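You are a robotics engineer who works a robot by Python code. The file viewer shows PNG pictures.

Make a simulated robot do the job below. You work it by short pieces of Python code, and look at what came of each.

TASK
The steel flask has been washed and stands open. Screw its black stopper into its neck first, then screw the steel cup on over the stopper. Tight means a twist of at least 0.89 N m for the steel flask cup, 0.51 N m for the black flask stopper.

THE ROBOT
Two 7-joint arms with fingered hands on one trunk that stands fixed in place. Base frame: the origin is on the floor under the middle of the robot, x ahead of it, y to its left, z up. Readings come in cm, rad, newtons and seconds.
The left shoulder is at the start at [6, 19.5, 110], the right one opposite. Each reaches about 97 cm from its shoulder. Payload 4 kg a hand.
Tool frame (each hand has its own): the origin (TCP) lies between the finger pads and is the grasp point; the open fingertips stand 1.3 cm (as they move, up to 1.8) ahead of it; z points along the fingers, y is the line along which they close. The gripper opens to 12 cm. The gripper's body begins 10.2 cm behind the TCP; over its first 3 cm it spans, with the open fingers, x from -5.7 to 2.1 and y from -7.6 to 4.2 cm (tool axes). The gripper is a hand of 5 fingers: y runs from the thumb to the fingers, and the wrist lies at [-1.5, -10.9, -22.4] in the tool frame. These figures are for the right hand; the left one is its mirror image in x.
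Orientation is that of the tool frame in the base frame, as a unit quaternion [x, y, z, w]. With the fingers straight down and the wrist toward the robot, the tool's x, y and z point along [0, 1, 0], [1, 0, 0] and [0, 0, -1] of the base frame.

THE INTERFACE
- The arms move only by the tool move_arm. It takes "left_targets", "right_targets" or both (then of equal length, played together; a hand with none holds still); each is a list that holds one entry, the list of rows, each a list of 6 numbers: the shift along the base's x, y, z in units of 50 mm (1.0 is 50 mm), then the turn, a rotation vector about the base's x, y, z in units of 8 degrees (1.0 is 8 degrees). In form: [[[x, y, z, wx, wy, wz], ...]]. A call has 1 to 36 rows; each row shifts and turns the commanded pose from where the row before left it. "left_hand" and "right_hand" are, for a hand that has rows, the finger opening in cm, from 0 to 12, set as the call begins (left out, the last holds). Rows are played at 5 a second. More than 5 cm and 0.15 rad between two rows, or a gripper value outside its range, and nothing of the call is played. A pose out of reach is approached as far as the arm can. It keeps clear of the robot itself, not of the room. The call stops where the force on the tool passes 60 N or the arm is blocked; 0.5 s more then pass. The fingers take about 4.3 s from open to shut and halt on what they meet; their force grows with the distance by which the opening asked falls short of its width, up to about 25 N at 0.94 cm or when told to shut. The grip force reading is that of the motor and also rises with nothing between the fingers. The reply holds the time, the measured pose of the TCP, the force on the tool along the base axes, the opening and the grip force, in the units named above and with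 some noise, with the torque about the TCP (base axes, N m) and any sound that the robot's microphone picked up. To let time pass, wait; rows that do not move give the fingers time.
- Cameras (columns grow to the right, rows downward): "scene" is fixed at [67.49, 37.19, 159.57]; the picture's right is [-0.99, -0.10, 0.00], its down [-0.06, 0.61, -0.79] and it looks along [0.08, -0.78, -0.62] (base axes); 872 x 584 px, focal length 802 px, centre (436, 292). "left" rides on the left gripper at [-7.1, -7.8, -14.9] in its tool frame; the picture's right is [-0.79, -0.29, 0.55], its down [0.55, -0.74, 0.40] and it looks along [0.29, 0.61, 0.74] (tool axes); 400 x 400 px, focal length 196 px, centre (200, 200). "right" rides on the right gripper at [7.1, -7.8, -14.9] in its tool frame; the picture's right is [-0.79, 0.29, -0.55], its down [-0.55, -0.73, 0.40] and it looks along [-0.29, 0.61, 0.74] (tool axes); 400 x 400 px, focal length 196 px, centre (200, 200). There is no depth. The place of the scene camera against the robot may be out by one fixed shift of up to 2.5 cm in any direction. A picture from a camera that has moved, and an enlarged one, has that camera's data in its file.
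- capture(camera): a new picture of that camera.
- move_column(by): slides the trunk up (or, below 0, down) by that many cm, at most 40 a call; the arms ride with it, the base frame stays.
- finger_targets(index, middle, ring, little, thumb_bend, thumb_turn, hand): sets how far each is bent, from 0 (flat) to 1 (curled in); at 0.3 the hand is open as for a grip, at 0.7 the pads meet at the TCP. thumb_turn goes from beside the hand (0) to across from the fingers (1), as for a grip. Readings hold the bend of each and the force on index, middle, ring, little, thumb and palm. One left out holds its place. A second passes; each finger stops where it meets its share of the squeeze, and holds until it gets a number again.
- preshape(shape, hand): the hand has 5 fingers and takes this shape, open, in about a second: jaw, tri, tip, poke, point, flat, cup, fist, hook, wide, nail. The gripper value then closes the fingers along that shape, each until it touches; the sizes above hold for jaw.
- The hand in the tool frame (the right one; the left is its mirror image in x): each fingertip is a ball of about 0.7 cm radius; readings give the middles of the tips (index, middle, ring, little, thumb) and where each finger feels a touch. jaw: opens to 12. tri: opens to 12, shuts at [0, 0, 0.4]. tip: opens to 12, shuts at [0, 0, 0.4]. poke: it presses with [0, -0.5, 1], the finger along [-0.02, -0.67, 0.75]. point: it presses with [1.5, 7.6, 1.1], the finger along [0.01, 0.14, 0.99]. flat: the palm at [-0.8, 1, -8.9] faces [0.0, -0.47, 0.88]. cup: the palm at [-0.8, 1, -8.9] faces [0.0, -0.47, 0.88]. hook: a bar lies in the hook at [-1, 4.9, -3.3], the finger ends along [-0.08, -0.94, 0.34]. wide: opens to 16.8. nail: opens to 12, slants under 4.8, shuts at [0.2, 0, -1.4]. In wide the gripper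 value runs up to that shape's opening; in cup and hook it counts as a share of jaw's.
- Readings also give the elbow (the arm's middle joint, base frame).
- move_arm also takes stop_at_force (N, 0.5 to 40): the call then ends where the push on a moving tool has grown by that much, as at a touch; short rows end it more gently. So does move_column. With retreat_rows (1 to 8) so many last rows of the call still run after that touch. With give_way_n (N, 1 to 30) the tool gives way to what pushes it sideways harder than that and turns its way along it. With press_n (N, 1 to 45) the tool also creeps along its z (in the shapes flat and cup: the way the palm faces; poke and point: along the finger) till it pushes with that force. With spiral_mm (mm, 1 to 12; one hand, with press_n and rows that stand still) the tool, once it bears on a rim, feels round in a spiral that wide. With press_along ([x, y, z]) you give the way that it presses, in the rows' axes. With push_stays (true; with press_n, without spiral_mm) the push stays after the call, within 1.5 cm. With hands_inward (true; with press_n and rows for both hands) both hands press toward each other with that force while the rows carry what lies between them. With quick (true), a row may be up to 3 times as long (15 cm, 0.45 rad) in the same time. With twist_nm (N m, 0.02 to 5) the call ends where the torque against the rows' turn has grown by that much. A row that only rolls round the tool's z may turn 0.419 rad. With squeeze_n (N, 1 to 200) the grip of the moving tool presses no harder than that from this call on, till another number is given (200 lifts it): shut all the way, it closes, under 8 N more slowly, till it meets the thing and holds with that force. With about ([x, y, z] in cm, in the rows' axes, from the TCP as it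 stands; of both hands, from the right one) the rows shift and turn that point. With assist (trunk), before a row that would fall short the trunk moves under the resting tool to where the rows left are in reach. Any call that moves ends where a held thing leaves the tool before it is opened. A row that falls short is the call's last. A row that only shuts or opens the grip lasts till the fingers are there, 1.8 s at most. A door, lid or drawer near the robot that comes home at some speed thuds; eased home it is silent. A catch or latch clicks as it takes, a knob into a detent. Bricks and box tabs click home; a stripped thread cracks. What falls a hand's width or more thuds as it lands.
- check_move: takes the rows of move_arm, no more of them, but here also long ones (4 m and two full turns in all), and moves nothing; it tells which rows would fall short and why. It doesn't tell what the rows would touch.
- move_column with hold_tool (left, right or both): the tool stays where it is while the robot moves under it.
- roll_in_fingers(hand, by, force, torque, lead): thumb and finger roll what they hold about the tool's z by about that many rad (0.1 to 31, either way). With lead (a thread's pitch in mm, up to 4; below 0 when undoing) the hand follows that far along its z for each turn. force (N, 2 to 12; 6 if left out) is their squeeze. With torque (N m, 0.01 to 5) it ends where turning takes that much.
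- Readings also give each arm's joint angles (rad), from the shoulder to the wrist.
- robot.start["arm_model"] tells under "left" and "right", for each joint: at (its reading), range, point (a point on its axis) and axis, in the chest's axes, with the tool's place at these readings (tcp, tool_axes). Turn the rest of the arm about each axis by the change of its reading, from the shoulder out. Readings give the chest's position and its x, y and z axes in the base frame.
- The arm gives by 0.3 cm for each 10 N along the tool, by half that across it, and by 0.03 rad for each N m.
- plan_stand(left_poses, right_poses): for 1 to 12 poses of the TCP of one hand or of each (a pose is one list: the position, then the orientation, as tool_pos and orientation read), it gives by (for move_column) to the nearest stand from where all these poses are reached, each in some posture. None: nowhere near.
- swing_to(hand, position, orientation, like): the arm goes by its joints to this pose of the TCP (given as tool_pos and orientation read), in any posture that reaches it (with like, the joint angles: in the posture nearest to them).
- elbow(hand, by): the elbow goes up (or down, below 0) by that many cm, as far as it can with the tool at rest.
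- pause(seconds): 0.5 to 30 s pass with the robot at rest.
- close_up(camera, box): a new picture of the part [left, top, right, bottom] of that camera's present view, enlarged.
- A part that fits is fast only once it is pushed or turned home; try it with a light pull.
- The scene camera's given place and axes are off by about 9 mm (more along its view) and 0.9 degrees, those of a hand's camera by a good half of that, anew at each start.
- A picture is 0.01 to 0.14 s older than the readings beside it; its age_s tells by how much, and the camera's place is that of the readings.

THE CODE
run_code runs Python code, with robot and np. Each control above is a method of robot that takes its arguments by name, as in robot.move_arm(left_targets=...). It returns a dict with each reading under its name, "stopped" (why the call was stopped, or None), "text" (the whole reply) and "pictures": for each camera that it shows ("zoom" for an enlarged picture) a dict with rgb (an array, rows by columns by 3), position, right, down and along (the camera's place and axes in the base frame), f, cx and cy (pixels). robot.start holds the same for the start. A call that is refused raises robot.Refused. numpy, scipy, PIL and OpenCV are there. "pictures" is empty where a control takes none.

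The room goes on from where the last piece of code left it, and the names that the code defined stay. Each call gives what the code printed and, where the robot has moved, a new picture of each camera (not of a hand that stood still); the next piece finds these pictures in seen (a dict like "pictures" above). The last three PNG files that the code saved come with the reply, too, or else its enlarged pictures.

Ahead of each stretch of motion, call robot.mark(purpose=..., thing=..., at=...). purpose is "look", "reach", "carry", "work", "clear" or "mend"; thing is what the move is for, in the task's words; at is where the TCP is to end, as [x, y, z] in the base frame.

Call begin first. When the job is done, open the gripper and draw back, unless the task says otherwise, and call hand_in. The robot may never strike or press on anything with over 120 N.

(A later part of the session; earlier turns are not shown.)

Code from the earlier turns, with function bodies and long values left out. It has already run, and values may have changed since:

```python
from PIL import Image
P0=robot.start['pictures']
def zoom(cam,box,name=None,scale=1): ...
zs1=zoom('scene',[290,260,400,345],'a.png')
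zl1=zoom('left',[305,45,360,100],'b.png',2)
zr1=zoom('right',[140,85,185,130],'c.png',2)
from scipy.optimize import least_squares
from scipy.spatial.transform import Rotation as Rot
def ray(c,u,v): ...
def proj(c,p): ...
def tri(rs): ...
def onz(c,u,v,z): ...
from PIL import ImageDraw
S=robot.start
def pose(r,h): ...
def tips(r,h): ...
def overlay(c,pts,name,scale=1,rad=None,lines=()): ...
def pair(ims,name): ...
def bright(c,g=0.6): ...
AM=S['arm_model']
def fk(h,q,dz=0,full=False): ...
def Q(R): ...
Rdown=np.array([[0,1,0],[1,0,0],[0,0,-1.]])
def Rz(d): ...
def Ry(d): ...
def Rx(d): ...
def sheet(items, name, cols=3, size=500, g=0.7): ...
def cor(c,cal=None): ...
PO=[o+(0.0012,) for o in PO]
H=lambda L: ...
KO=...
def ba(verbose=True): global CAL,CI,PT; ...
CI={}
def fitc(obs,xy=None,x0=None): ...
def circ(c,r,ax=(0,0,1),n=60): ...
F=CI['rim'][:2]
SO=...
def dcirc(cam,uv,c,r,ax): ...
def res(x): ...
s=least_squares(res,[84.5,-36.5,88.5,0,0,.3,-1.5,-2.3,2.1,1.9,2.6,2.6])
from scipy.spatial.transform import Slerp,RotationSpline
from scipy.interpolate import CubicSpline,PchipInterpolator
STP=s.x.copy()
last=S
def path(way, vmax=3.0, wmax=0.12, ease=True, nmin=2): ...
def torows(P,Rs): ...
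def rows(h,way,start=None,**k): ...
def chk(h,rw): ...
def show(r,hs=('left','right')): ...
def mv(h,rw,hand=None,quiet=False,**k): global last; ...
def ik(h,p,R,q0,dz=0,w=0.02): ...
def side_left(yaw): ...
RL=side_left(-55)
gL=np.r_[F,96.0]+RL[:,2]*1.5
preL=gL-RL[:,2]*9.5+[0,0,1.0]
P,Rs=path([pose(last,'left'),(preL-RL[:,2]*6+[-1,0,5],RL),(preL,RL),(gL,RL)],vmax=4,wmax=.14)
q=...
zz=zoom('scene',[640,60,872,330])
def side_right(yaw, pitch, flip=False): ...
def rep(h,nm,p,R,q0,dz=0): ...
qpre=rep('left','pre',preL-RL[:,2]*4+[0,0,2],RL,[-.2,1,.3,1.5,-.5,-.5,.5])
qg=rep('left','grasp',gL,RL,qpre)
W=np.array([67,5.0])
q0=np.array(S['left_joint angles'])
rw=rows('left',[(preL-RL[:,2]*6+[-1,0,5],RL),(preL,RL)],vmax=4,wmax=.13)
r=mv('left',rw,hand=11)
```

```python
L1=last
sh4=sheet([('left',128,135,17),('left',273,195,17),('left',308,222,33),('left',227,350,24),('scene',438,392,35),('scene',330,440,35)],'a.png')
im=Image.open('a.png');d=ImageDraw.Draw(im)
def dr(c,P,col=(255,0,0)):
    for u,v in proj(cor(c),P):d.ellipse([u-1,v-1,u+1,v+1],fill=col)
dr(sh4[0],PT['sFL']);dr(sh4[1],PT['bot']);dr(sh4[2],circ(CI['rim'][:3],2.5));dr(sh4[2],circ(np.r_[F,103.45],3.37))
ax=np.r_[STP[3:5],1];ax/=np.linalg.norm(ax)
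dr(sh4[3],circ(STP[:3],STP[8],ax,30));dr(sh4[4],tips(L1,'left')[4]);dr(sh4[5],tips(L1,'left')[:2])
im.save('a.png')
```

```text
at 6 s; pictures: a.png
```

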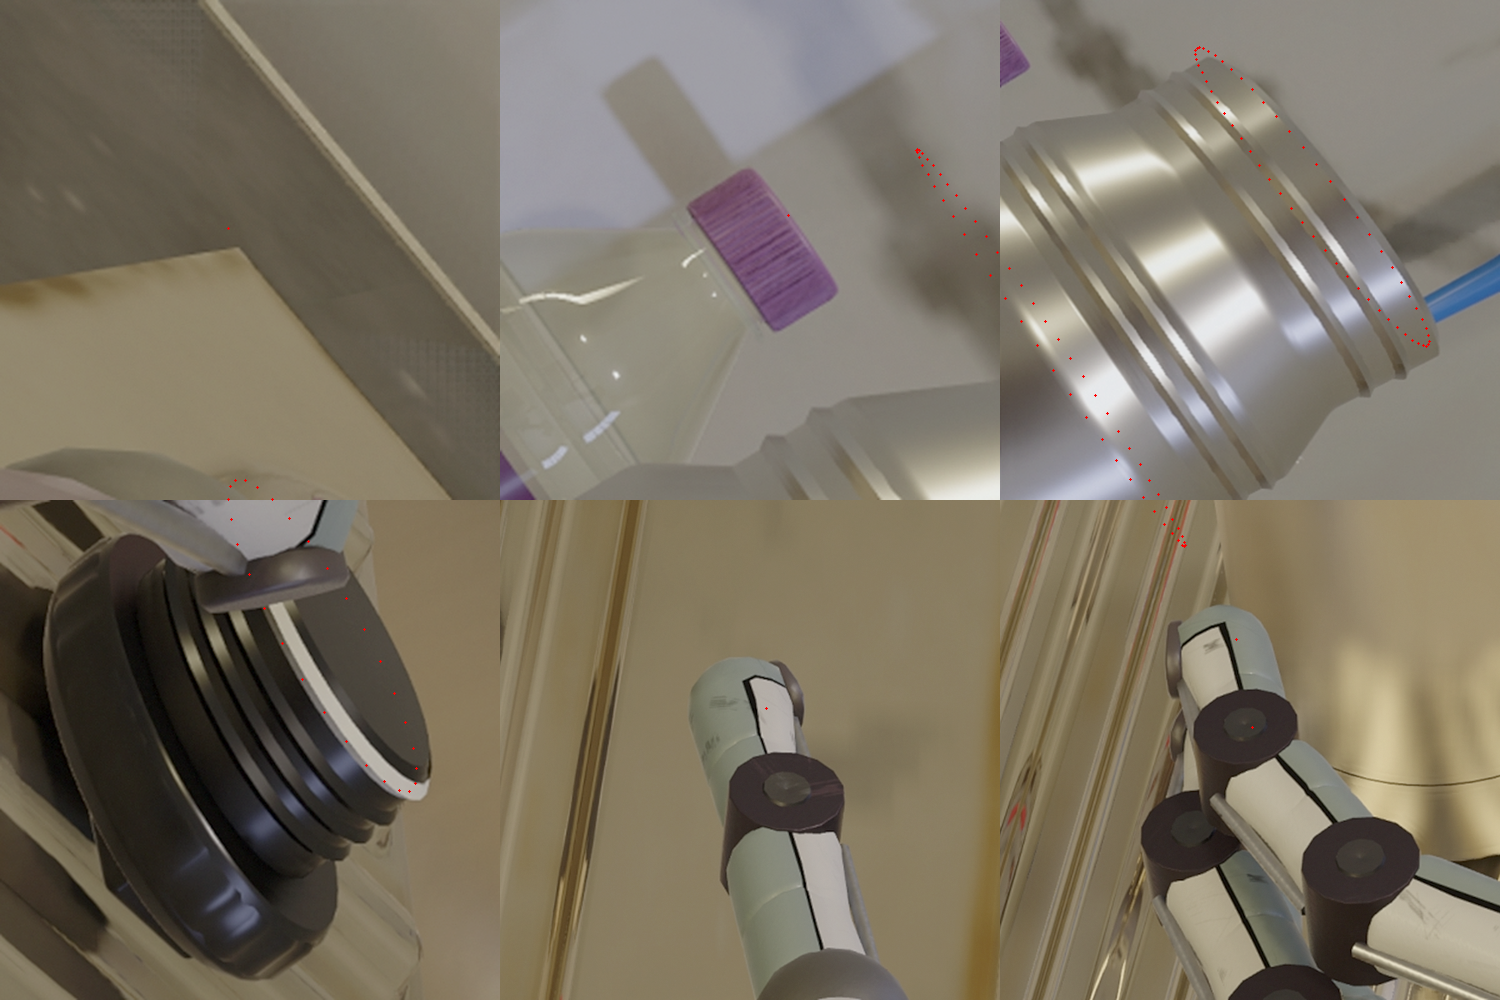

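```python
PO+=[('sFL',sh4[0],239,247,.002),('bot',sh4[1],795,229,.002)]
KO+=[(sh4[4],744,707,tips(L1,'left')[4],.25),(sh4[5],1224,650,tips(L1,'left')[0],.25)]
# rim centre as a point as well
for c in (zs1,zl1,zr1):
    u,v=proj(cor(c),CI['rim'][:3])[0];PO.append(('rimc',c,u,v,.001))
PO.append(('rimc',sh4[2],1322,199,.002))
s=ba()
F=CI['rim'][:2].copy()
gL=np.r_[F,96.0]+RL[:,2]*1.2
print(gL)
rw=rows('left',[(gL,RL)],vmax=2.0)
chk('left',rw)
r=mv('left',rw,hand=9.5)
```

```text
cost 18.13757126443448 80
scene [-0.282  1.788  1.117 -0.008 -0.004  0.018] [0.287 0.23  0.307 0.003 0.004 0.002]
left [ 0.245 -0.184 -0.364  0.002  0.007  0.006] [0.128 0.11  0.152 0.002 0.002 0.003]
right [-0.5   -0.055 -0.144  0.001 -0.     0.003] [0.144 0.149 0.174 0.002 0.003 0.002]
bot [116.067 -35.752 107.036] [0.282 0.126 0.128]
cNR [  59.765 -102.451   86.8  ] [0.3   1.23  0.639]
cupc [ 91.895 -11.971  92.032] [0.178 0.089 0.141]
dF [102.088 -47.199  85.662] [0.285 0.213 0.2  ]
dN [ 77.843 -46.455  85.66 ] [0.195 0.203 0.2  ]
rimc [ 84.124 -24.878 107.724] [0.135 0.07  0.085]
sFL [112.623  -0.047  86.435] [0.373 0.136 0.23 ]
sNL [67.643  0.073 86.435] [0.141 0.142 0.235]
sNR [ 67.422 -93.384  86.438] [0.277 0.653 0.236]
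rim [ 84.135 -24.88  107.714   2.129] [0.131 0.072 0.086 0.013]
[ 84.824 -25.863  96.   ]
7 every row is in reach
left fingertips at the last pose, as now bent (base frame): [[90.5, -22.8, 96.6], [90.5, -22.8, 94.9], [90.3, -22.3, 93.2], [89.6, -20.9, 91.7], [80.2, -29.8, 96.0]]
t 8.0 stopped None [] chest [0.33, -0.16, 110.04]
  left_tool_pos [85.23, -25.93, 95.83]
  left_orientation [0.328, 0.628, -0.326, 0.626]
  left_wrist_force [-0.5, 0.2, 0.9]
  left_ft_torque [-0.01, -0.02, -0.02]
  left_finger_gap 9.32
  left_grip_force 0.1
  left_shape jaw
  left_bend [0.38, 0.39, 0.38, 0.38, 0.4, 0.99]
  left_finger forces [0.1, 0.0, 0.1, 0.1, 0.1, 0.0]
  left_fingertips [[-0.56, 5.45, 0.57], [1.07, 5.45, 0.5], [2.68, 5.51, -0.05], [4.18, 5.82, -1.45], [-0.04, -5.51, 0.37]]
  left_joint angles [-0.663, 1.623, -0.384, 0.702, 0.588, -0.586, 1.169]
  left_elbow [34.45, -1.74, 112.02]
  left joints allow a turn about the tool's z of [0.524, -0.524]
at 8 s; pictures: scene, left
```

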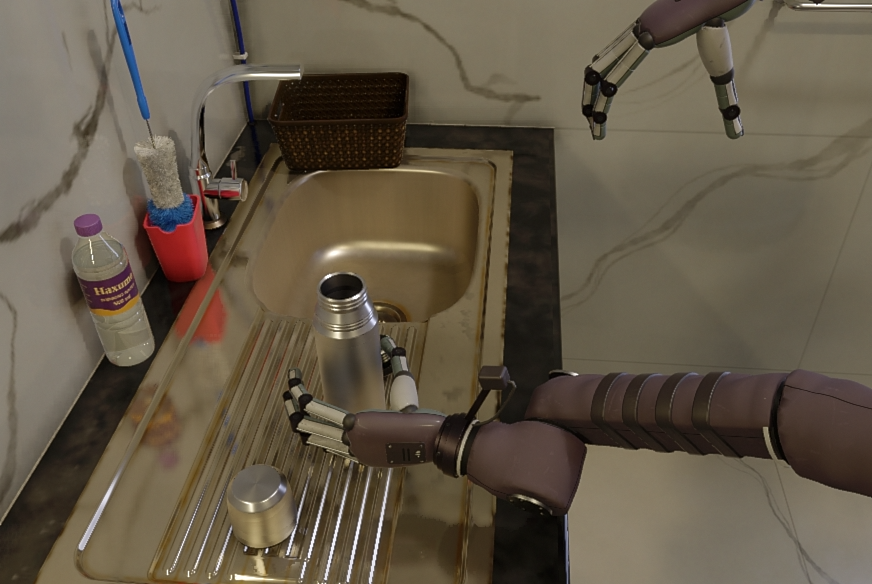

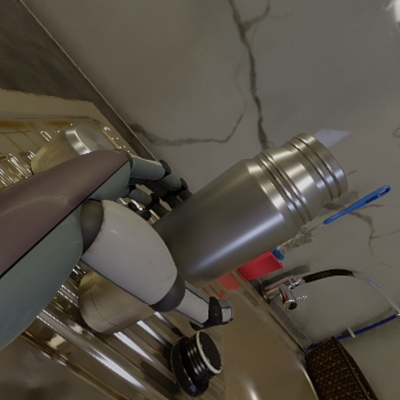

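```python
c=robot.capture(camera='left');print(c.keys())
# readings right after a move may not have settled: take the settled pose from the camera's place
def cam2tool(c,h):
    R0=np.array([P0[h]['right'],P0[h]['down'],P0[h]['along']]).T;p,R=pose(S,h)
    Rc=np.array([c['right'],c['down'],c['along']]).T;Rt=Rot.from_matrix(Rc@R0.T@R).as_matrix()
    return c['position']-Rt@(R.T@(P0[h]['position']-p)),Rt
print(cam2tool(sh4[0],'left')[0],preL,cam2tool(c['pictures']['left'],'left')[0])
sh5=sheet([('left',310,175,50),('left',198,362,36),('scene',342,300,42)],'a.png')
CMD={'left':(preL+gL-pose(L1,'left')[0],RL@pose(L1,'left')[1].T@RL),'right':pose(S,'right')}
print(CMD['left'][0])
def go(h,way,hand=None,vmax=3,wmax=.12,nmin=2,tail=0,check=True,ease=True,**k):
    rw=rows(h,way,start=CMD[h],vmax=vmax,wmax=wmax,nmin=nmin,ease=ease)+[[0.]*6]*tail
    if check:
        t=robot.check_move(**{h+'_targets':[rw]})['text']
        if not t.startswith('every row'):print(t);raise RuntimeError('out of reach')
    r=mv(h,rw,hand=hand,**k)
    CMD[h]=(np.array(way[-1][0],float),way[-1][1]) if (r['stopped'] is None and 'press_n' not in k and 'give_way_n' not in k) else pose(r,h)
    return r
gL=np.r_[F,95.9]+RL[:,2]*1.4
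r=go('left',[(gL,RL)],hand=0,tail=7)
print(r['text'])
```

```text
dict_keys(['stopped', 'text', 'taken', 'pictures'])
[ 79.535 -18.377  97.118] [ 79.708 -18.268  97.   ] [ 85.189 -26.033  95.944]
[ 85.302 -25.951  95.89 ]
t 10.2 stopped None [] chest [0.33, -0.16, 110.04]
  left_tool_pos [84.88, -26.09, 95.83]
  left_orientation [0.327, 0.626, -0.327, 0.628]
  left_wrist_force [0.3, -0.9, 0.8]
  left_mean force [0.24, 0.12, 0.3]
  left_ft_torque [0.07, -0.09, -0.03]
  left_finger_gap 5.2
  left_grip_force 24.7
  left_shape jaw
  left_bend [0.53, 0.53, 0.52, 0.52, 0.52, 1.0]
  left_finger forces [12.5, 7.4, 3.3, 1.7, 23.9, 0.1]
  left_fingertips [[-0.62, 3.2, 0.52], [1.09, 3.26, 0.42], [2.78, 3.52, 0.04], [4.26, 3.73, -1.49], [-0.09, -3.43, 0.4]]
  left_touch [[-0.55, 2.88, 0.37], [1.04, 2.81, 0.31], [2.8, 2.95, -0.2], [4.32, 3.23, -1.52], [-0.08, -3.07, -0.31]]
  left_joint angles [-0.67, 1.618, -0.38, 0.721, 0.585, -0.602, 1.182]
  left_elbow [34.06, -1.5, 112.28]
  left joints allow a turn about the tool's z of [0.698, -0.524]
t: 10.2
left_tool_pos: [84.88, -26.09, 95.83]
left_orientation: [0.327, 0.626, -0.327, 0.628]
left_wrist_force: [0.3, -0.9, 0.8]
left_mean force: [0.24, 0.12, 0.3]
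left_ft_torque: [0.07, -0.09, -0.03]
left_finger_gap: 5.2
left_grip_force: 24.7
left_shape: jaw
left_bend: [0.53, 0.53, 0.52, 0.52, 0.52, 1.0]
left_finger forces: [12.5, 7.4, 3.3, 1.7, 23.9, 0.1]
left_fingertips: [[-0.62, 3.2, 0.52], [1.09, 3.26, 0.42], [2.78, 3.52, 0.04], [4.26, 3.73, -1.49], [-0.09, -3.43, 0.4]]
left_touch: [[-0.55, 2.88, 0.37], [1.04, 2.81, 0.31], [2.8, 2.95, -0.2], [4.32, 3.23, -1.52], [-0.08, -3.07, -0.31]]
left_joint angles: [-0.67, 1.618, -0.38, 0.721, 0.585, -0.602, 1.182]
left_elbow: [34.06, -1.5, 112.28]
right_tool_pos: [52.26, -38.17, 119.4]
right_orientation: [0.707, 0.707, 0.0, -0.001]
right_wrist_force: [-0.3, 1.1, -0.3]
right_mean force: [-0.04, -0.16, 0.11]
right_ft_torque: [-0.01, 0.0, -0.01]
right_finger_gap: 11.96
right_grip_force: 0.0
right_shape: jaw
right_bend: [0.3, 0.3, 0.3, 0.3, 0.3, 0.97]
right_finger forces: [0.0, 0.0, 0.0, 0.0, 0.0, 0.2]
right_fingertips: [[0.58, 6.67, 0.51], [-1.05, 6.75, 0.47], [-2.76, 6.78, 0.0], [-4.29, 6.87, -1.78], [-0.01, -6.73, 0.16]]
right_joint angles: [0.126, -0.113, 0.07, 1.812, -0.335, 0.785, -0.016]
right_elbow: [5.88, -31.11, 143.66]
left joints allow a turn about the tool's z of: [0.698, -0.524]
trunk travel left (down, up): [-52.2, 6.8]
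chest position: [0.33, -0.16, 110.04]
chest axes: [[1.0, 0.0, -0.002], [0.0, 1.0, 0.0016], [0.002, -0.0016, 1.0]]
at 10 s; pictures: scene, left, a.png
```

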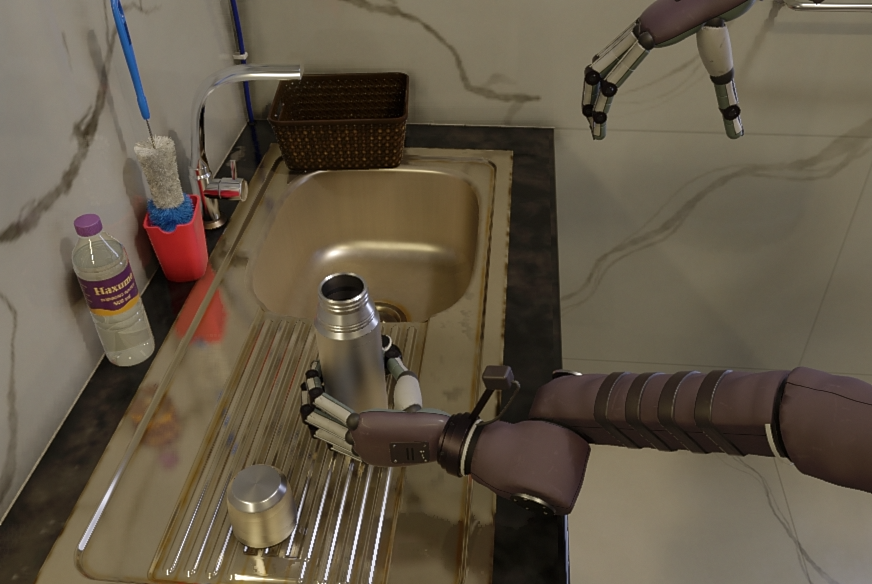

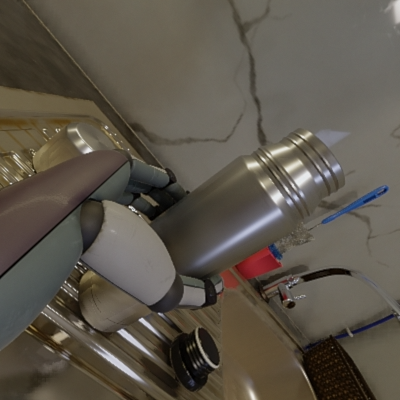

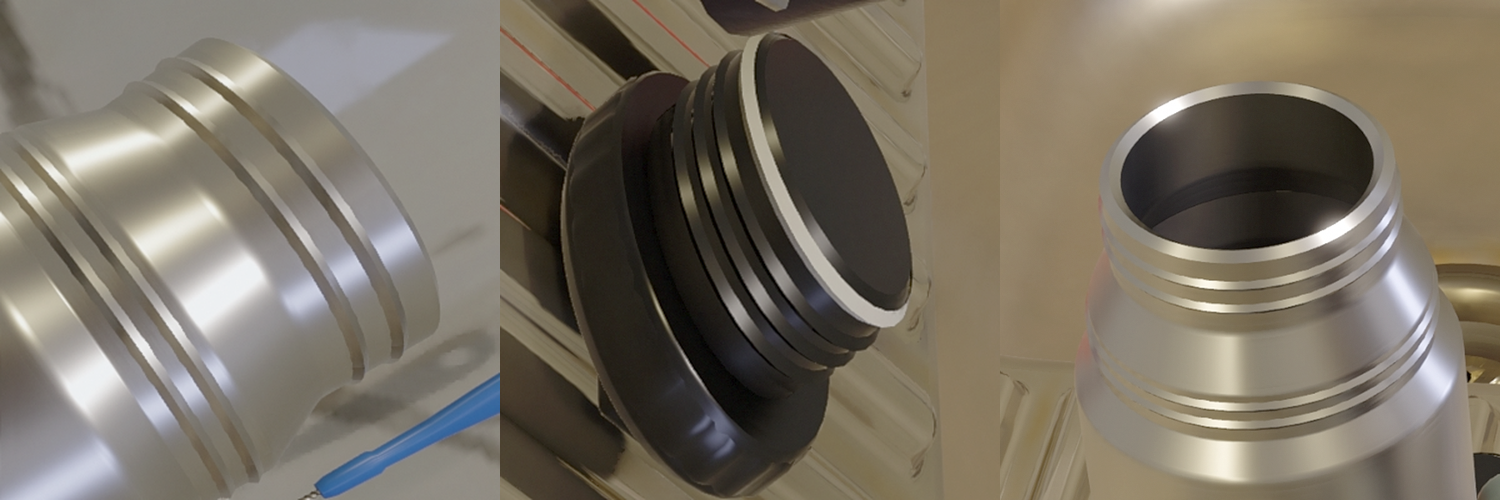

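```python
gL0=gL.copy()
wL=np.r_[W,96.5]+RL[:,2]*1.4
robot.mark(purpose='carry',thing='steel flask',at=[float(v) for v in wL])
dv=wL-gL
r=go('left',[(gL+[0,0,1.5],RL),(gL+dv*0.12+[0,0,3.3],RL),(gL+dv*0.85+[0,0,3],RL),(wL+[0,0,0.8],RL)],vmax=2.8)
r=go('left',[(wL+[0,0,-0.6],RL)],vmax=0.2,ease=False,stop_at_force=3)
```

```text
t 13.9 stopped None [] chest [0.26, -0.14, 109.97]
  left_tool_pos [67.64, 3.82, 97.48]
  left_orientation [0.326, 0.627, -0.329, 0.627]
  left_wrist_force [0.8, 0.1, -2.9]
  left_ft_torque [-0.05, -0.04, 0.02]
  left_finger_gap 5.09
  left_grip_force 25.5
  left_shape jaw
  left_bend [0.53, 0.53, 0.52, 0.52, 0.53, 1.0]
  left_finger forces [12.9, 7.7, 4.2, 2.3, 26.2, 0.0]
  left_fingertips [[-0.62, 3.2, 0.52], [1.09, 3.26, 0.42], [2.78, 3.52, 0.04], [4.25, 3.67, -1.55], [0.03, -3.36, 0.34]]
  left_touch [[-0.6, 2.94, 0.27], [1.11, 2.77, 0.27], [2.76, 3.01, -0.21], [4.23, 3.2, -1.57], [0.0, -3.05, -0.43]]
  left_joint angles [-0.661, 1.108, -0.593, 2.089, 0.009, -1.422, 1.768]
  left_elbow [33.04, 6.84, 128.68]
  left joints allow a turn about the tool's z of [1.571, -1.222]
t 15.7 stopped stopped in row 7 (left hand): the force on the tool changed by as much as was asked; the commanded pose now lies on the row's line, as far along as the tool got [] chest [0.24, -0.16, 109.97]
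  left_tool_pos [67.75, 3.69, 96.52]
  left_orientation [0.327, 0.627, -0.328, 0.626]
  left_wrist_force [-0.4, -0.5, -0.3]
  left_ft_torque [-0.02, -0.04, -0.01]
  left_finger_gap 5.08
  left_grip_force 24.9
  left_shape jaw
  left_bend [0.53, 0.53, 0.52, 0.52, 0.53, 1.0]
  left_finger forces [12.8, 7.9, 4.4, 2.6, 26.7, 0.2]
  left_fingertips [[-0.62, 3.2, 0.52], [1.09, 3.26, 0.42], [2.78, 3.52, 0.04], [4.3, 3.79, -1.49], [0.03, -3.36, 0.34]]
  left_touch [[-0.52, 2.88, 0.26], [1.1, 2.95, 0.34], [2.83, 3.12, -0.24], [4.28, 3.31, -1.61], [-0.03, -3.15, -0.4]]
  left_joint angles [-0.648, 1.127, -0.583, 2.079, 0.01, -1.433, 1.761]
  left_elbow [33.82, 6.7, 127.94]
  left joints allow a turn about the tool's z of [1.396, -1.396]
at 16 s; pictures: scene, left
```

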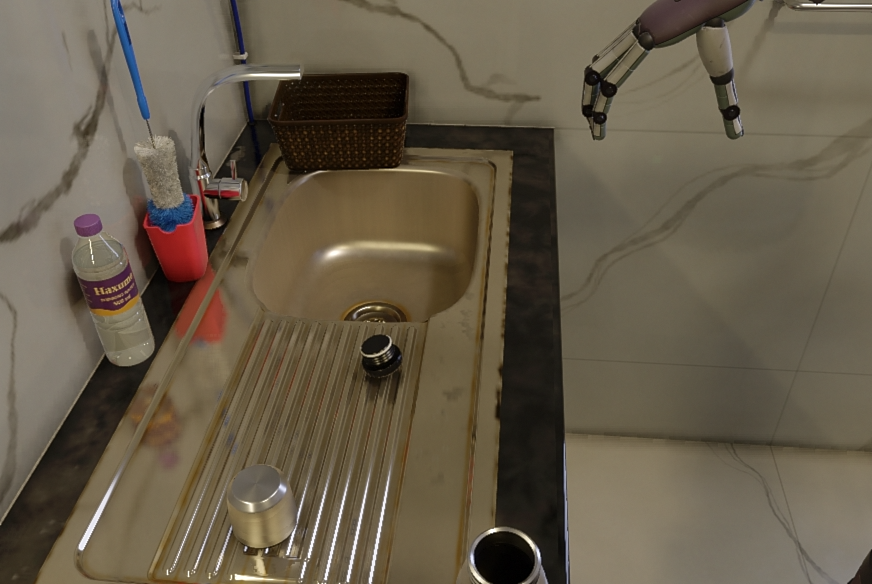

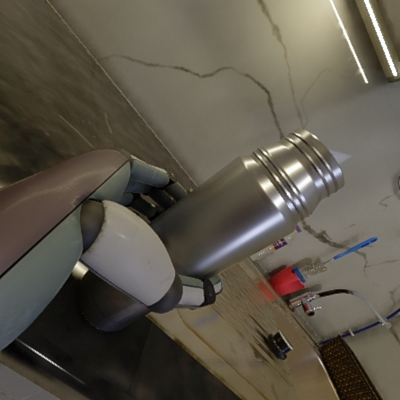

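```python
pL1,RL1=cam2tool(sh4[0],'left');t1=pL1+np.array(L1['left_fingertips'])@RL1.T
KO[-2]=(sh4[4],744,707,t1[4],.25);KO[-1]=(sh4[5],1224,650,t1[0],.25)
s=ba()
sh6=sheet([('scene',381,355,40),('left',280,346,18),('right',168,178,17),('scene',505,544,45),('left',305,175,50),('left',110,305,45)],'a.png',g=.5)
```

```text
cost 17.220905074775118 80
scene [-0.251  1.844  1.06  -0.007 -0.006  0.018] [0.287 0.23  0.308 0.003 0.004 0.002]
left [ 0.219 -0.203 -0.342  0.002  0.007  0.004] [0.128 0.11  0.152 0.002 0.002 0.003]
right [-0.465 -0.098 -0.158  0.001  0.001  0.002] [0.144 0.149 0.174 0.002 0.003 0.002]
bot [116.241 -35.777 107.071] [0.282 0.126 0.128]
cNR [  59.936 -102.955   86.659] [0.303 1.241 0.643]
cupc [ 92.011 -11.987  92.007] [0.179 0.089 0.141]
dF [102.287 -47.292  85.639] [0.285 0.214 0.2  ]
dN [ 77.98  -46.548  85.637] [0.195 0.203 0.201]
rimc [ 84.225 -24.892 107.74 ] [0.135 0.07  0.085]
sFL [112.813  -0.02   86.348] [0.374 0.136 0.231]
sNL [67.722  0.044 86.348] [0.141 0.142 0.236]
sNR [ 67.609 -93.747  86.35 ] [0.278 0.657 0.237]
rim [ 84.239 -24.896 107.728   2.133] [0.131 0.072 0.086 0.013]
at 16 s; pictures: a.png
```

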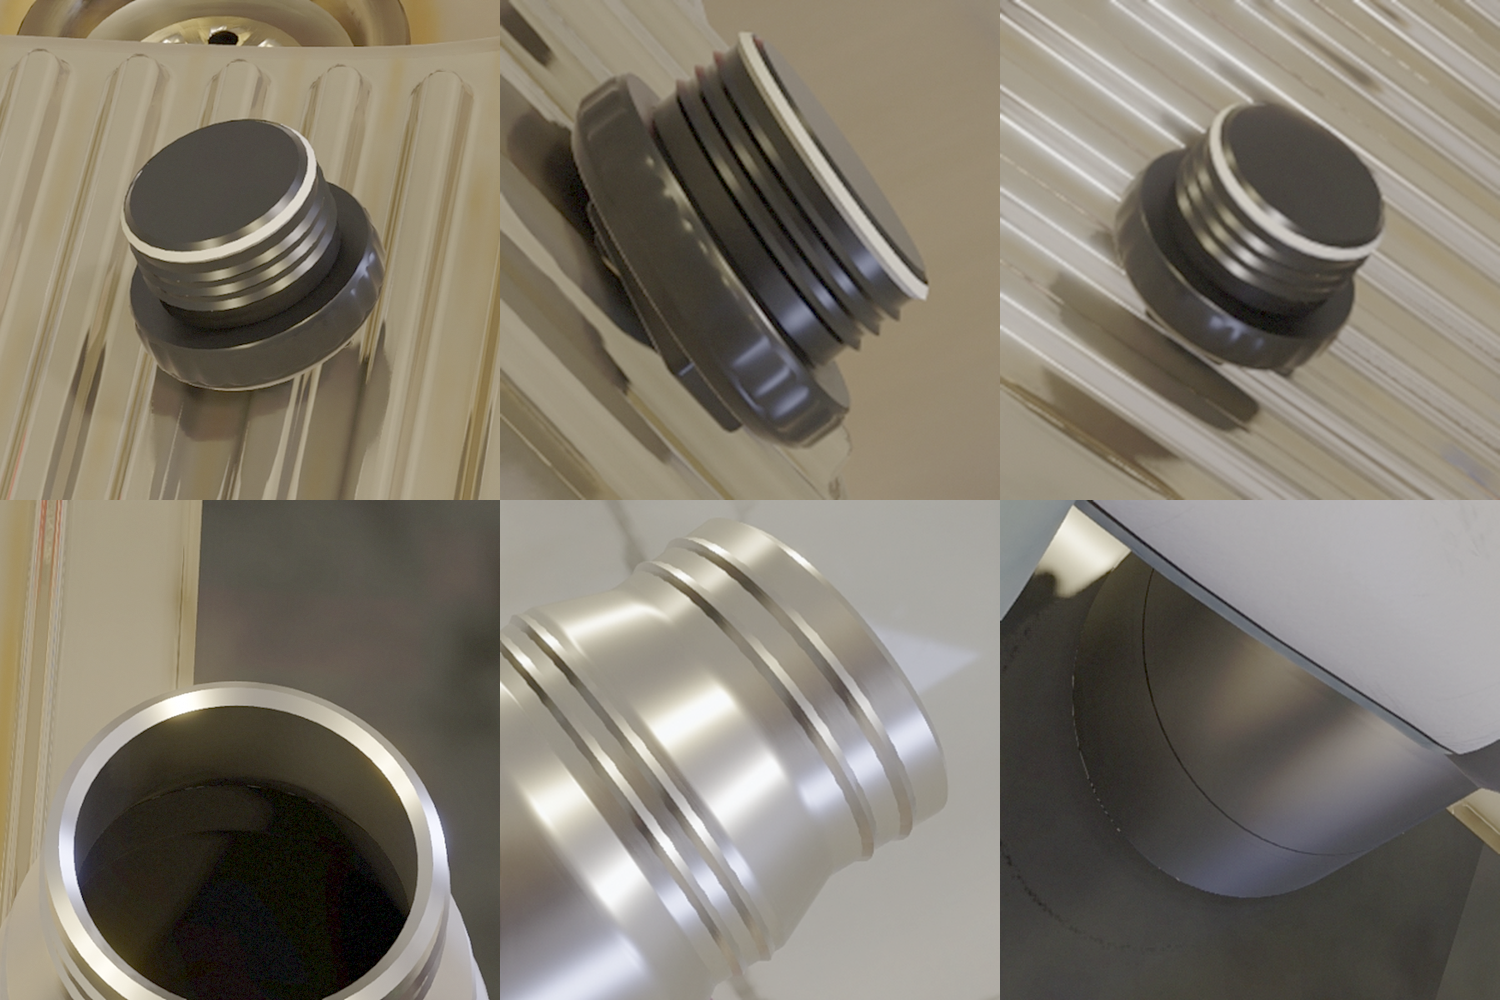

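```python
SO[0]+=[(sh6[0],[(123,225),(140,251),(185,263),(240,251),(285,223),(312,187)]),(sh5[1],[(740,75),(750,140),(780,220),(830,296),(880,326)]),(sh6[1],[(738,38),(760,100),(810,180),(870,258),(920,299)])]
SO[1]+=[(sh6[0],[(245,119),(180,136),(135,180),(135,220),(185,240),(250,220),(293,175)]),(sh5[1],[(775,35),(850,100),(900,200),(900,285),(835,240),(775,130)])]
SO[2]+=[(sh6[0],[(131,290),(150,333),(210,350),(280,332),(340,288),(366,235),(350,195)]),(sh5[1],[(622,130),(632,230),(680,340),(740,415),(790,434),(826,400),(650,73)])]
SO[3]+=[(sh6[0],[(165,368),(230,388),(300,370),(360,322),(383,270)]),(sh5[1],[(564,200),(575,300),(620,400),(680,476),(730,497)])]
def res(x):
    ax=np.array([x[3],x[4],1]);ax/=np.linalg.norm(ax);hs=[0,x[5],x[6],x[7]];r=[]
    for i,ob in enumerate(SO):
        for cam,L in ob:r+=dcirc(cam,L,x[:3]+ax*hs[i],x[8+i],ax)
    return r
s=least_squares(res,STP,loss='soft_l1',f_scale=.05);STP=s.x;print(STP,np.std(s.fun),np.abs(s.fun).max())
aS=np.r_[STP[3:5],1];aS/=np.linalg.norm(aS)
HC=STP[:3]+aS*(STP[6]+STP[7])/2;print('head centre',HC,aS)
im=Image.open('a.png');d=ImageDraw.Draw(im)
for c in sh6[:3]:
    for h,r_ in zip([0,STP[5],STP[6],STP[7]],STP[8:]):dr(c,circ(STP[:3]+aS*h,r_,aS,50))
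im.crop((0,0,1500,500)).save('a.png')
print(fitc([(sh6[3],[(74,865),(418,860),(235,706),(120,755),(350,742),(400,797),(95,935),(140,982),(390,945),(350,985)])],None,[67,5,108,2.13]))
RP=side_right(0,42,True)
preR=HC-RP[:,2]*7
rw=rows('right',[(preR-RP[:,2]*5+[0,0,2],RP),(preR,RP)],start=CMD['right'],vmax=3.5,wmax=.13);chk('right',rw)
rw+=rows('right',[(HC,RP)],start=(preR,RP));chk('right',rw)
```

```text
[ 83.752 -36.376  89.052   0.294  -0.015   0.454  -1.78   -2.958   2.028
   1.882   2.572   2.535] 0.10663775532092912 0.28401258032937726
head centre [ 83.085 -36.341  86.779] [ 0.282 -0.015  0.959]
(array([ 67.709,  37.516, 157.464,   0.   ]), np.float64(1.0538888540031889e-06))
18 every row is in reach
right fingertips at the last pose, as now bent (base frame): [[77.8, -29.6, 90.8], [78.9, -29.6, 92.1], [79.7, -29.5, 93.7], [79.4, -29.4, 96.0], [78.0, -43.0, 91.4]]
23 every row is in reach
right fingertips at the last pose, as now bent (base frame): [[83.0, -29.6, 86.1], [84.1, -29.6, 87.4], [84.9, -29.5, 89.0], [84.6, -29.4, 91.3], [83.2, -43.0, 86.7]]
at 16 s; pictures: scene, a.png
```

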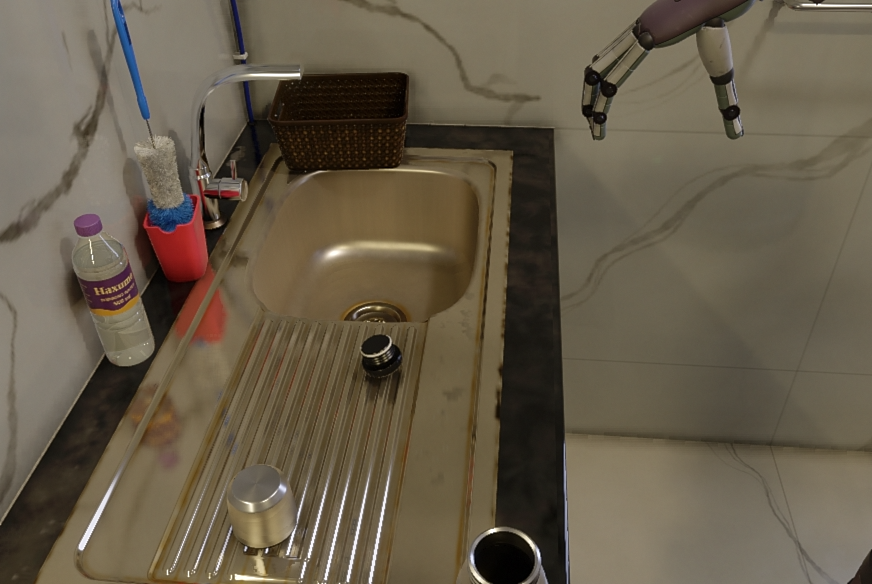

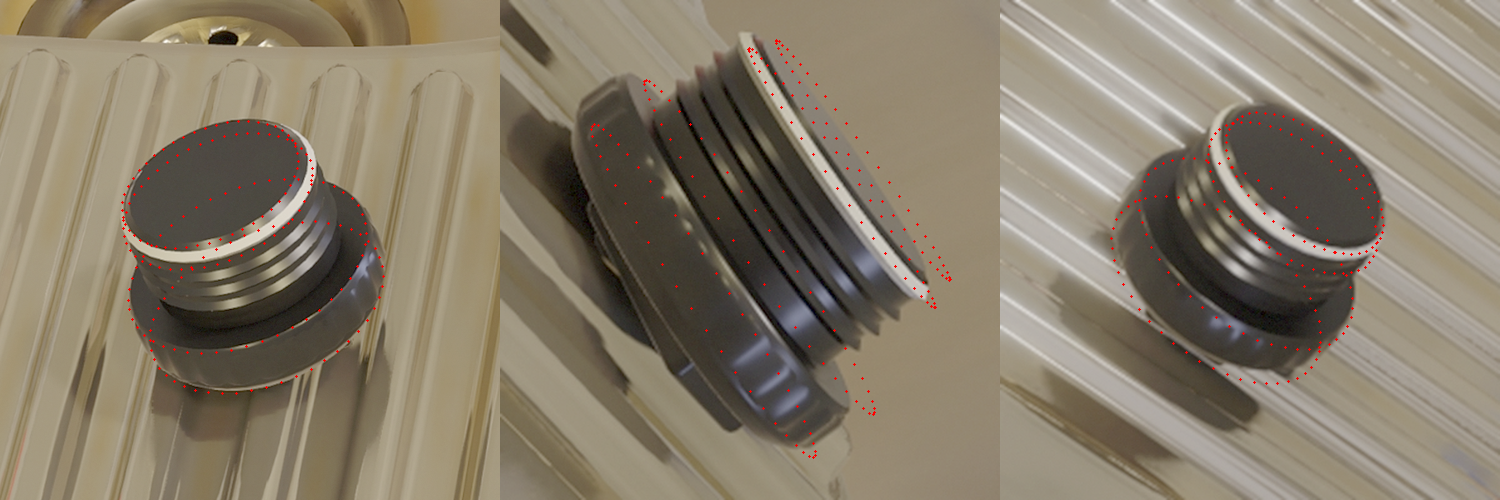

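```python
def align(a,b):
    a=np.array(a,float)/np.linalg.norm(a);b=np.array(b,float)/np.linalg.norm(b);c=np.cross(a,b);n=np.linalg.norm(c)
    return np.eye(3) if n<1e-9 else Rot.from_rotvec(c/n*np.arctan2(n,a@b)).as_matrix()
u=np.array([0.6,6.55,0.0]);mid=np.array([0.3,0,0.15])
RP=side_right(-3,39,True)@align(u,[0,1,0])
print((RP@u)@aS/6.6)
gR=HC-RP@mid+[0,0,.1]
preR=gR-RP[:,2]*5+[0,0,.5]
robot.mark(purpose='reach',thing='black flask stopper',at=[float(v) for v in gR])
r=go('right',[(preR-RP[:,2]*6+[0,0,3],RP),(preR,RP)],hand=7.6,vmax=3.5,wmax=.13,tail=1,squeeze_n=12)
```

```text
0.00011979224048557825
t 20.3 stopped None [] chest [0.29, -0.09, 110.15]
  right_tool_pos [79.21, -36.38, 91.03]
  right_orientation [0.066, 0.901, 0.01, 0.428]
  right_wrist_force [0.1, -1.0, 0.5]
  right_ft_torque [0.01, 0.03, 0.0]
  right_finger_gap 7.65
  right_grip_force 0.0
  right_shape jaw
  right_bend [0.44, 0.45, 0.45, 0.45, 0.44, 0.99]
  right_finger forces [0.0, 0.0, 0.0, 0.0, 0.1, 0.0]
  right_fingertips [[0.58, 4.5, 0.54], [-1.17, 4.51, 0.54], [-2.66, 4.65, 0.04], [-4.13, 4.8, -1.44], [-0.03, -4.6, 0.39]]
  right_joint angles [0.579, 0.869, 0.367, 1.138, 0.661, 0.679, -2.742]
  right_elbow [31.24, -40.53, 123.73]
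  right joints allow a turn about the tool's z of [6.283, -2.967]
at 20 s; pictures: scene, right
```

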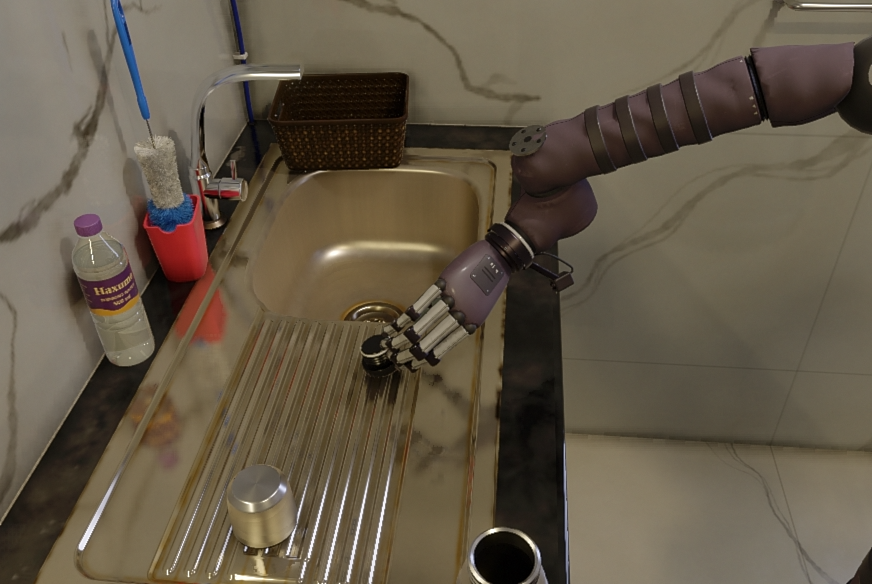

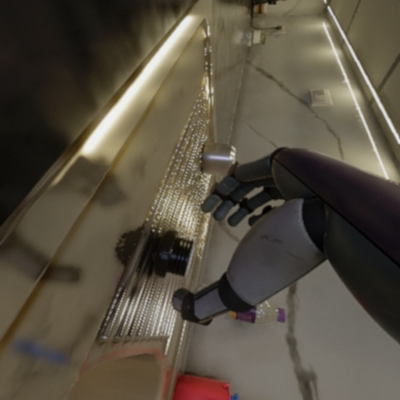

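```python
R1=last
sh7=sheet([('right',172,254,30),('right',220,160,22),('right',280,315,17),('right',160,338,17),('right',97,342,17),('scene',395,345,45)],'a.png',g=.55)
im=Image.open('a.png');d=ImageDraw.Draw(im)
for h,r_ in zip([0,STP[5],STP[6],STP[7]],STP[8:]):dr(sh7[0],circ(STP[:3]+aS*h,r_,aS,50))
dr(sh7[1],circ(PT['cupc'],2.45));dr(sh7[2],PT['bot']);dr(sh7[3],PT['dF']);dr(sh7[4],PT['dN'])
pR,RR=cam2tool(sh7[0],'right');print(pR,preR,np.degrees(Rot.from_matrix(RR@RP.T).as_rotvec()))
dr(sh7[5],pR+np.array(R1['right_fingertips'])@RR.T,(0,255,0))
print(proj(cor(dict(seen['right'],name='right')),np.array([PT[k] for k in('dF','dN','sNL','sFL')])))
im.save('a.png')
zl=zoom('left',[255,315,325,385]);zl['name']='left';overlay(bright(cor(zl)),pR+np.array(R1['right_fingertips'])@RR.T,'b.png',2,0.7)
```

```text
[ 79.273 -36.243  90.995] [ 79.274 -36.169  90.852] [ 0.316  0.263 -0.098]
[[168.125 358.147]
 [ 81.731 377.72 ]
 [212.07  -17.789]
 [218.737 180.082]]
at 20 s; pictures: a.png, b.png
```

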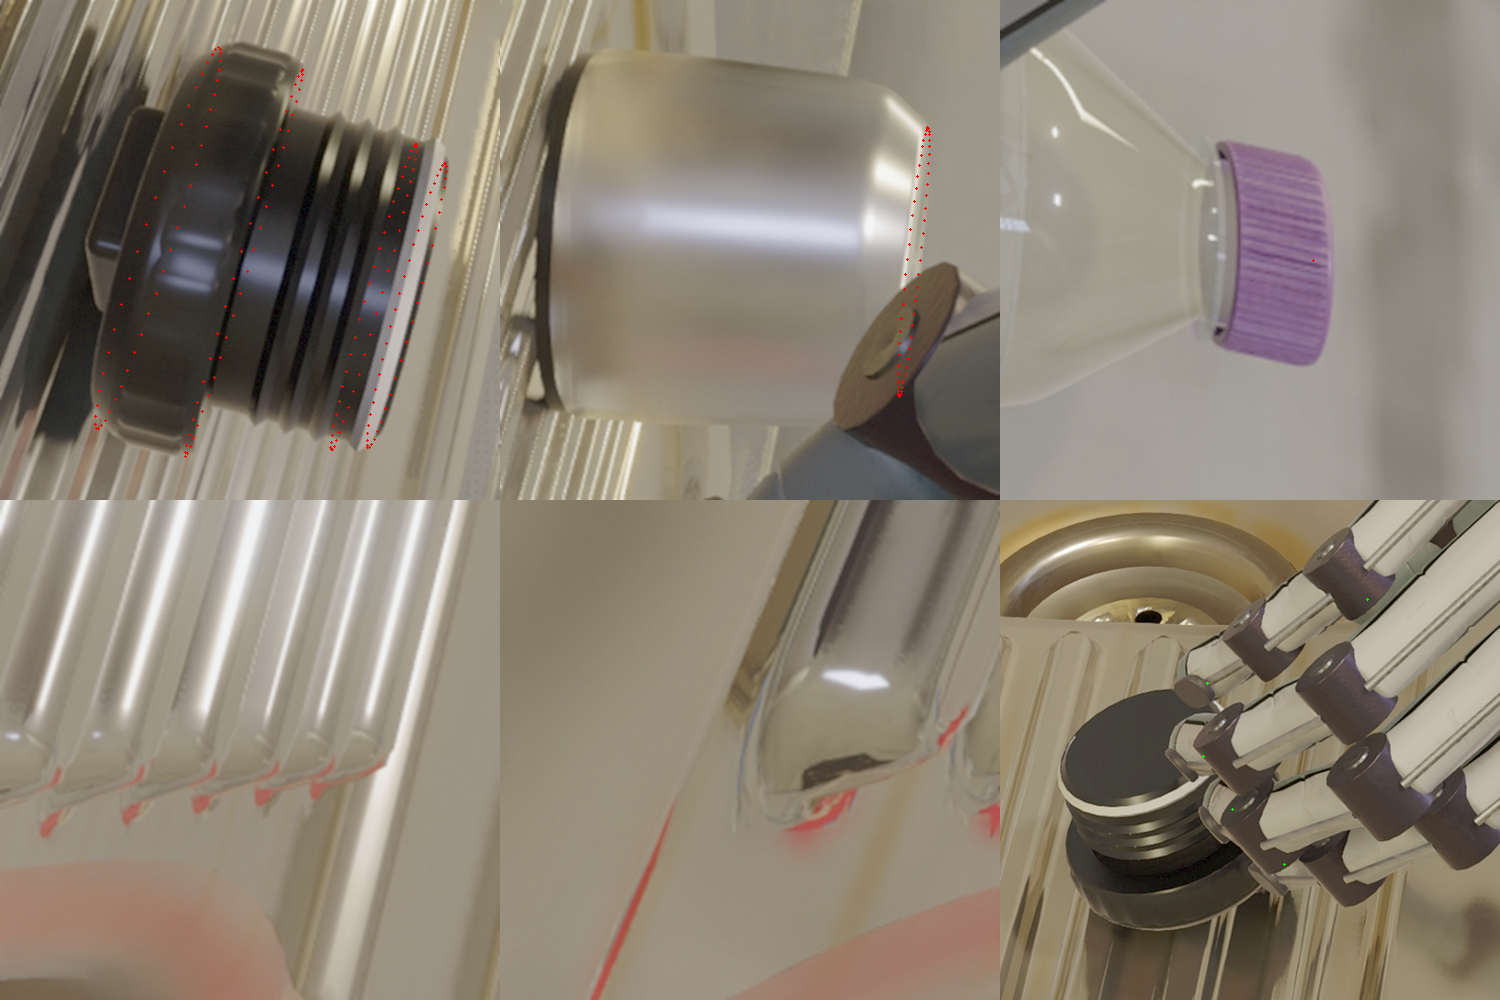

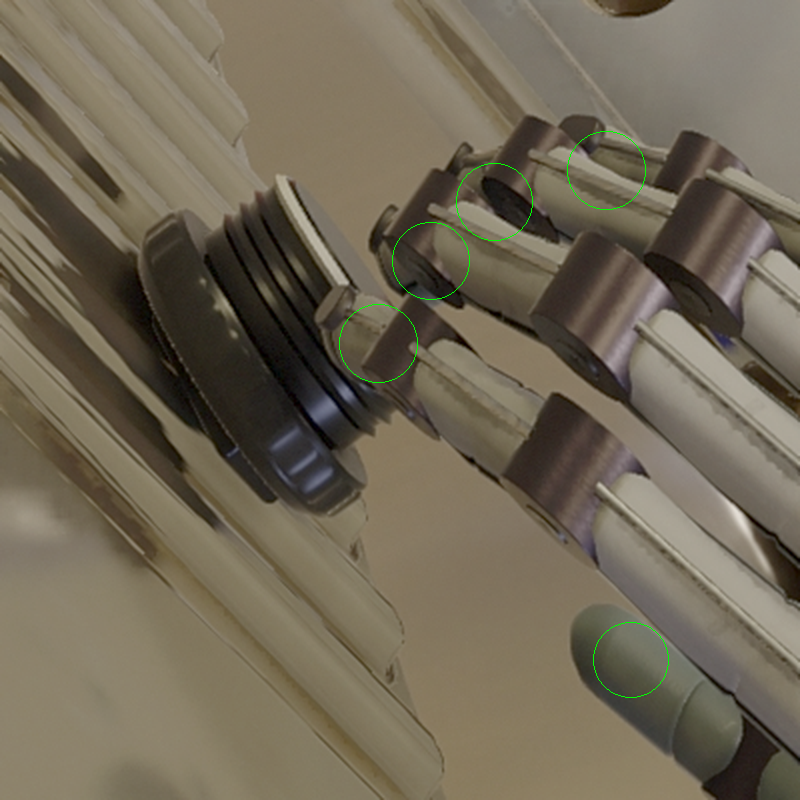

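```python
gR=HC-RP@mid+[0,0,-0.05]
r=go('right',[(gR,RP)],vmax=1.2,tail=1,stop_at_force=6)
def tipsnow(r,h):
    p,R=cam2tool(robot.capture(camera=h)['pictures'][h],h);return p+np.array(r[h+'_fingertips'])@R.T
T=tipsnow(r,'right');print(T,(T-HC)@aS,HC)
def look(p,half,name='a.png',cams=('scene','left','right'),g=.6,size=600):
    it=[]
    for n in cams:
        c=cor(dict(robot.capture(camera=n)['pictures'][n],name=n));u,v=proj(c,p)[0]
        z=(p-c['position'])@c['along'];hf=half*c['f']/z*np.linalg.norm(p-c['position'])/z
        it.append((n,int(u),int(v),int(min(max(hf,15),190))))
    return sheet(it,name,cols=len(cams),size=size,g=g)
sh8=look(HC+[0,0,1],5)
```

```text
t 23.0 stopped None [] chest [0.31, -0.09, 110.15]
  right_tool_pos [83.21, -36.37, 87.18]
  right_orientation [0.066, 0.901, 0.009, 0.428]
  right_wrist_force [-0.4, -0.5, -0.6]
  right_ft_torque [-0.03, -0.02, -0.01]
  right_finger_gap 7.65
  right_grip_force 0.0
  right_shape jaw
  right_bend [0.44, 0.45, 0.45, 0.45, 0.44, 0.99]
  right_finger forces [0.1, 0.0, 0.0, 0.1, 0.0, 0.1]
  right_fingertips [[0.58, 4.5, 0.54], [-1.17, 4.51, 0.54], [-2.66, 4.65, 0.04], [-4.13, 4.8, -1.44], [-0.03, -4.6, 0.39]]
  right_joint angles [0.529, 1.049, 0.353, 0.894, 0.588, 0.73, -2.684]
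  right_elbow [34.63, -38.44, 118.74]
  right joints allow a turn about the tool's z of [0.873, -4.014]
[[ 83.804 -32.036  86.655]
 [ 84.899 -32.25   88.003]
 [ 85.461 -32.282  89.477]
 [ 85.254 -32.263  91.558]
 [ 83.054 -41.126  86.546]] [ 0.021  1.626  3.199  5.136 -0.162] [ 83.085 -36.341  86.779]
at 23 s; pictures: scene, right, a.png
```

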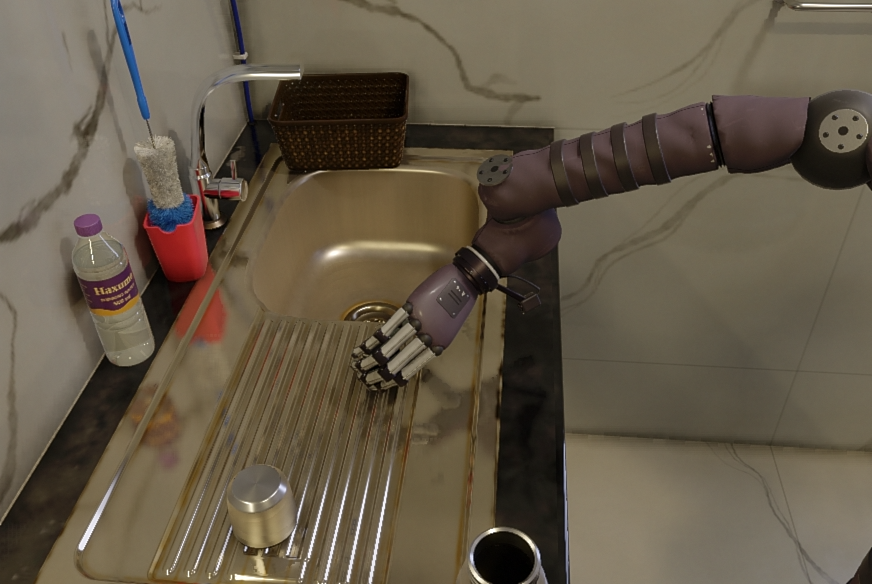

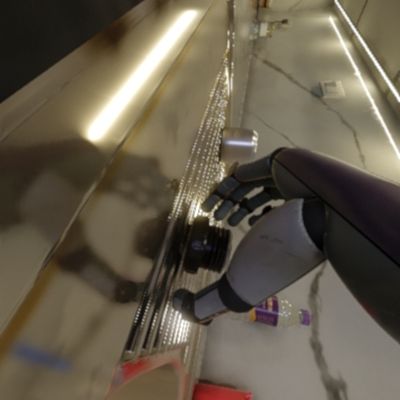

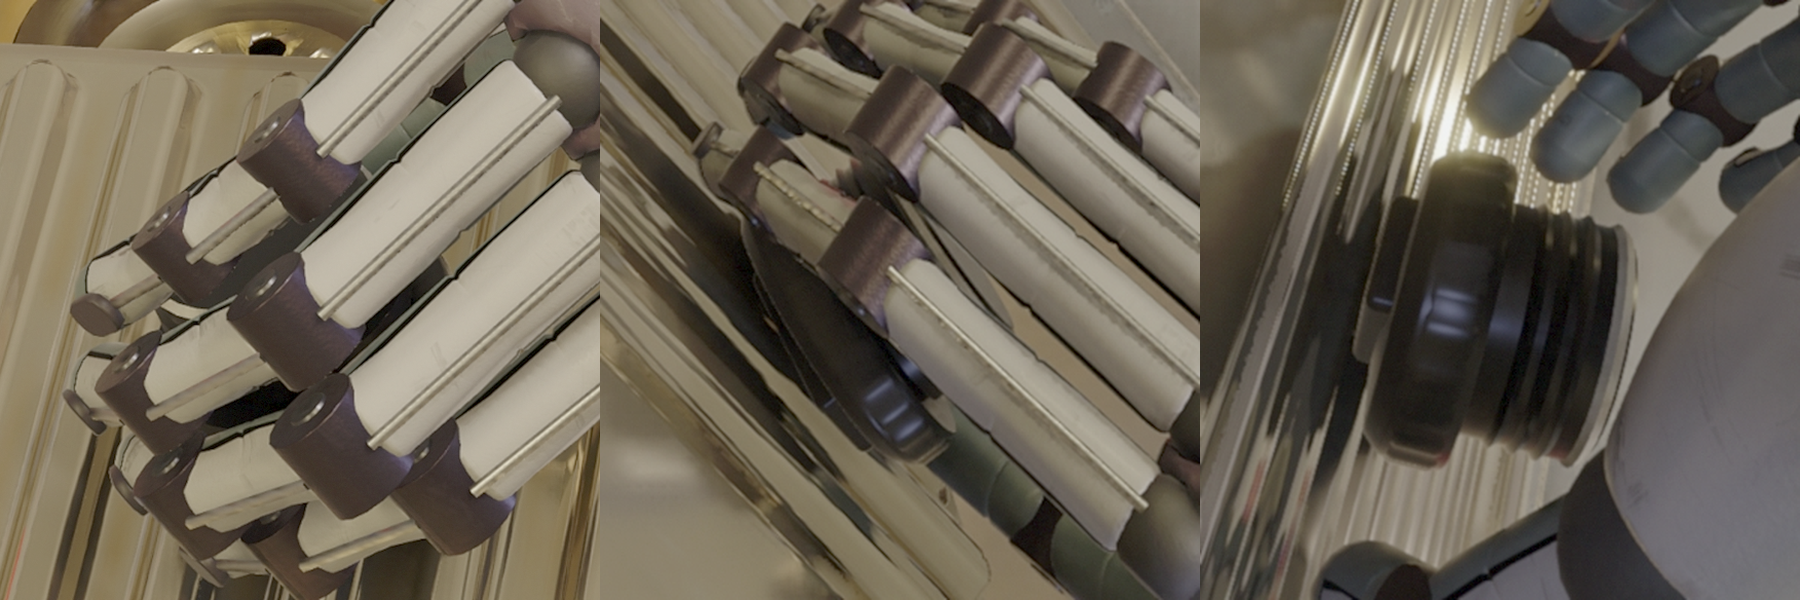

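```python
last=robot.finger_targets(index=0.66,thumb_bend=0.66,hand='right');show(last,('right',))
sh8=look(HC+[0,0,1],5,cams=('left','right'),size=700)
```

```text
t 24.1 stopped None [] chest [0.3, -0.08, 110.15]
  right_tool_pos [83.21, -36.35, 87.18]
  right_orientation [0.066, 0.901, 0.009, 0.428]
  right_wrist_force [0.2, 0.2, -0.1]
  right_mean force [0.29, -0.08, 0.05]
  right_ft_torque [0.02, -0.01, 0.01]
  right_finger_gap 4.82
  right_grip_force 2.2
  right_shape fingers
  right_bend [0.5, 0.45, 0.45, 0.45, 0.47, 0.99]
  right_finger forces [2.5, 0.1, 0.0, 0.0, 2.2, 0.1]
  right_fingertips [[0.97, 3.42, 0.66], [-1.17, 4.51, 0.54], [-2.66, 4.65, 0.04], [-4.13, 4.8, -1.44], [0.21, -2.71, 0.6]]
  right_touch [[0.86, 2.93, 0.77], None, None, None, [0.3, -2.11, 0.66]]
  right_joint angles [0.529, 1.049, 0.354, 0.894, 0.588, 0.728, -2.684]
  right_elbow [34.63, -38.44, 118.74]
at 24 s; pictures: scene, right, a.png
```

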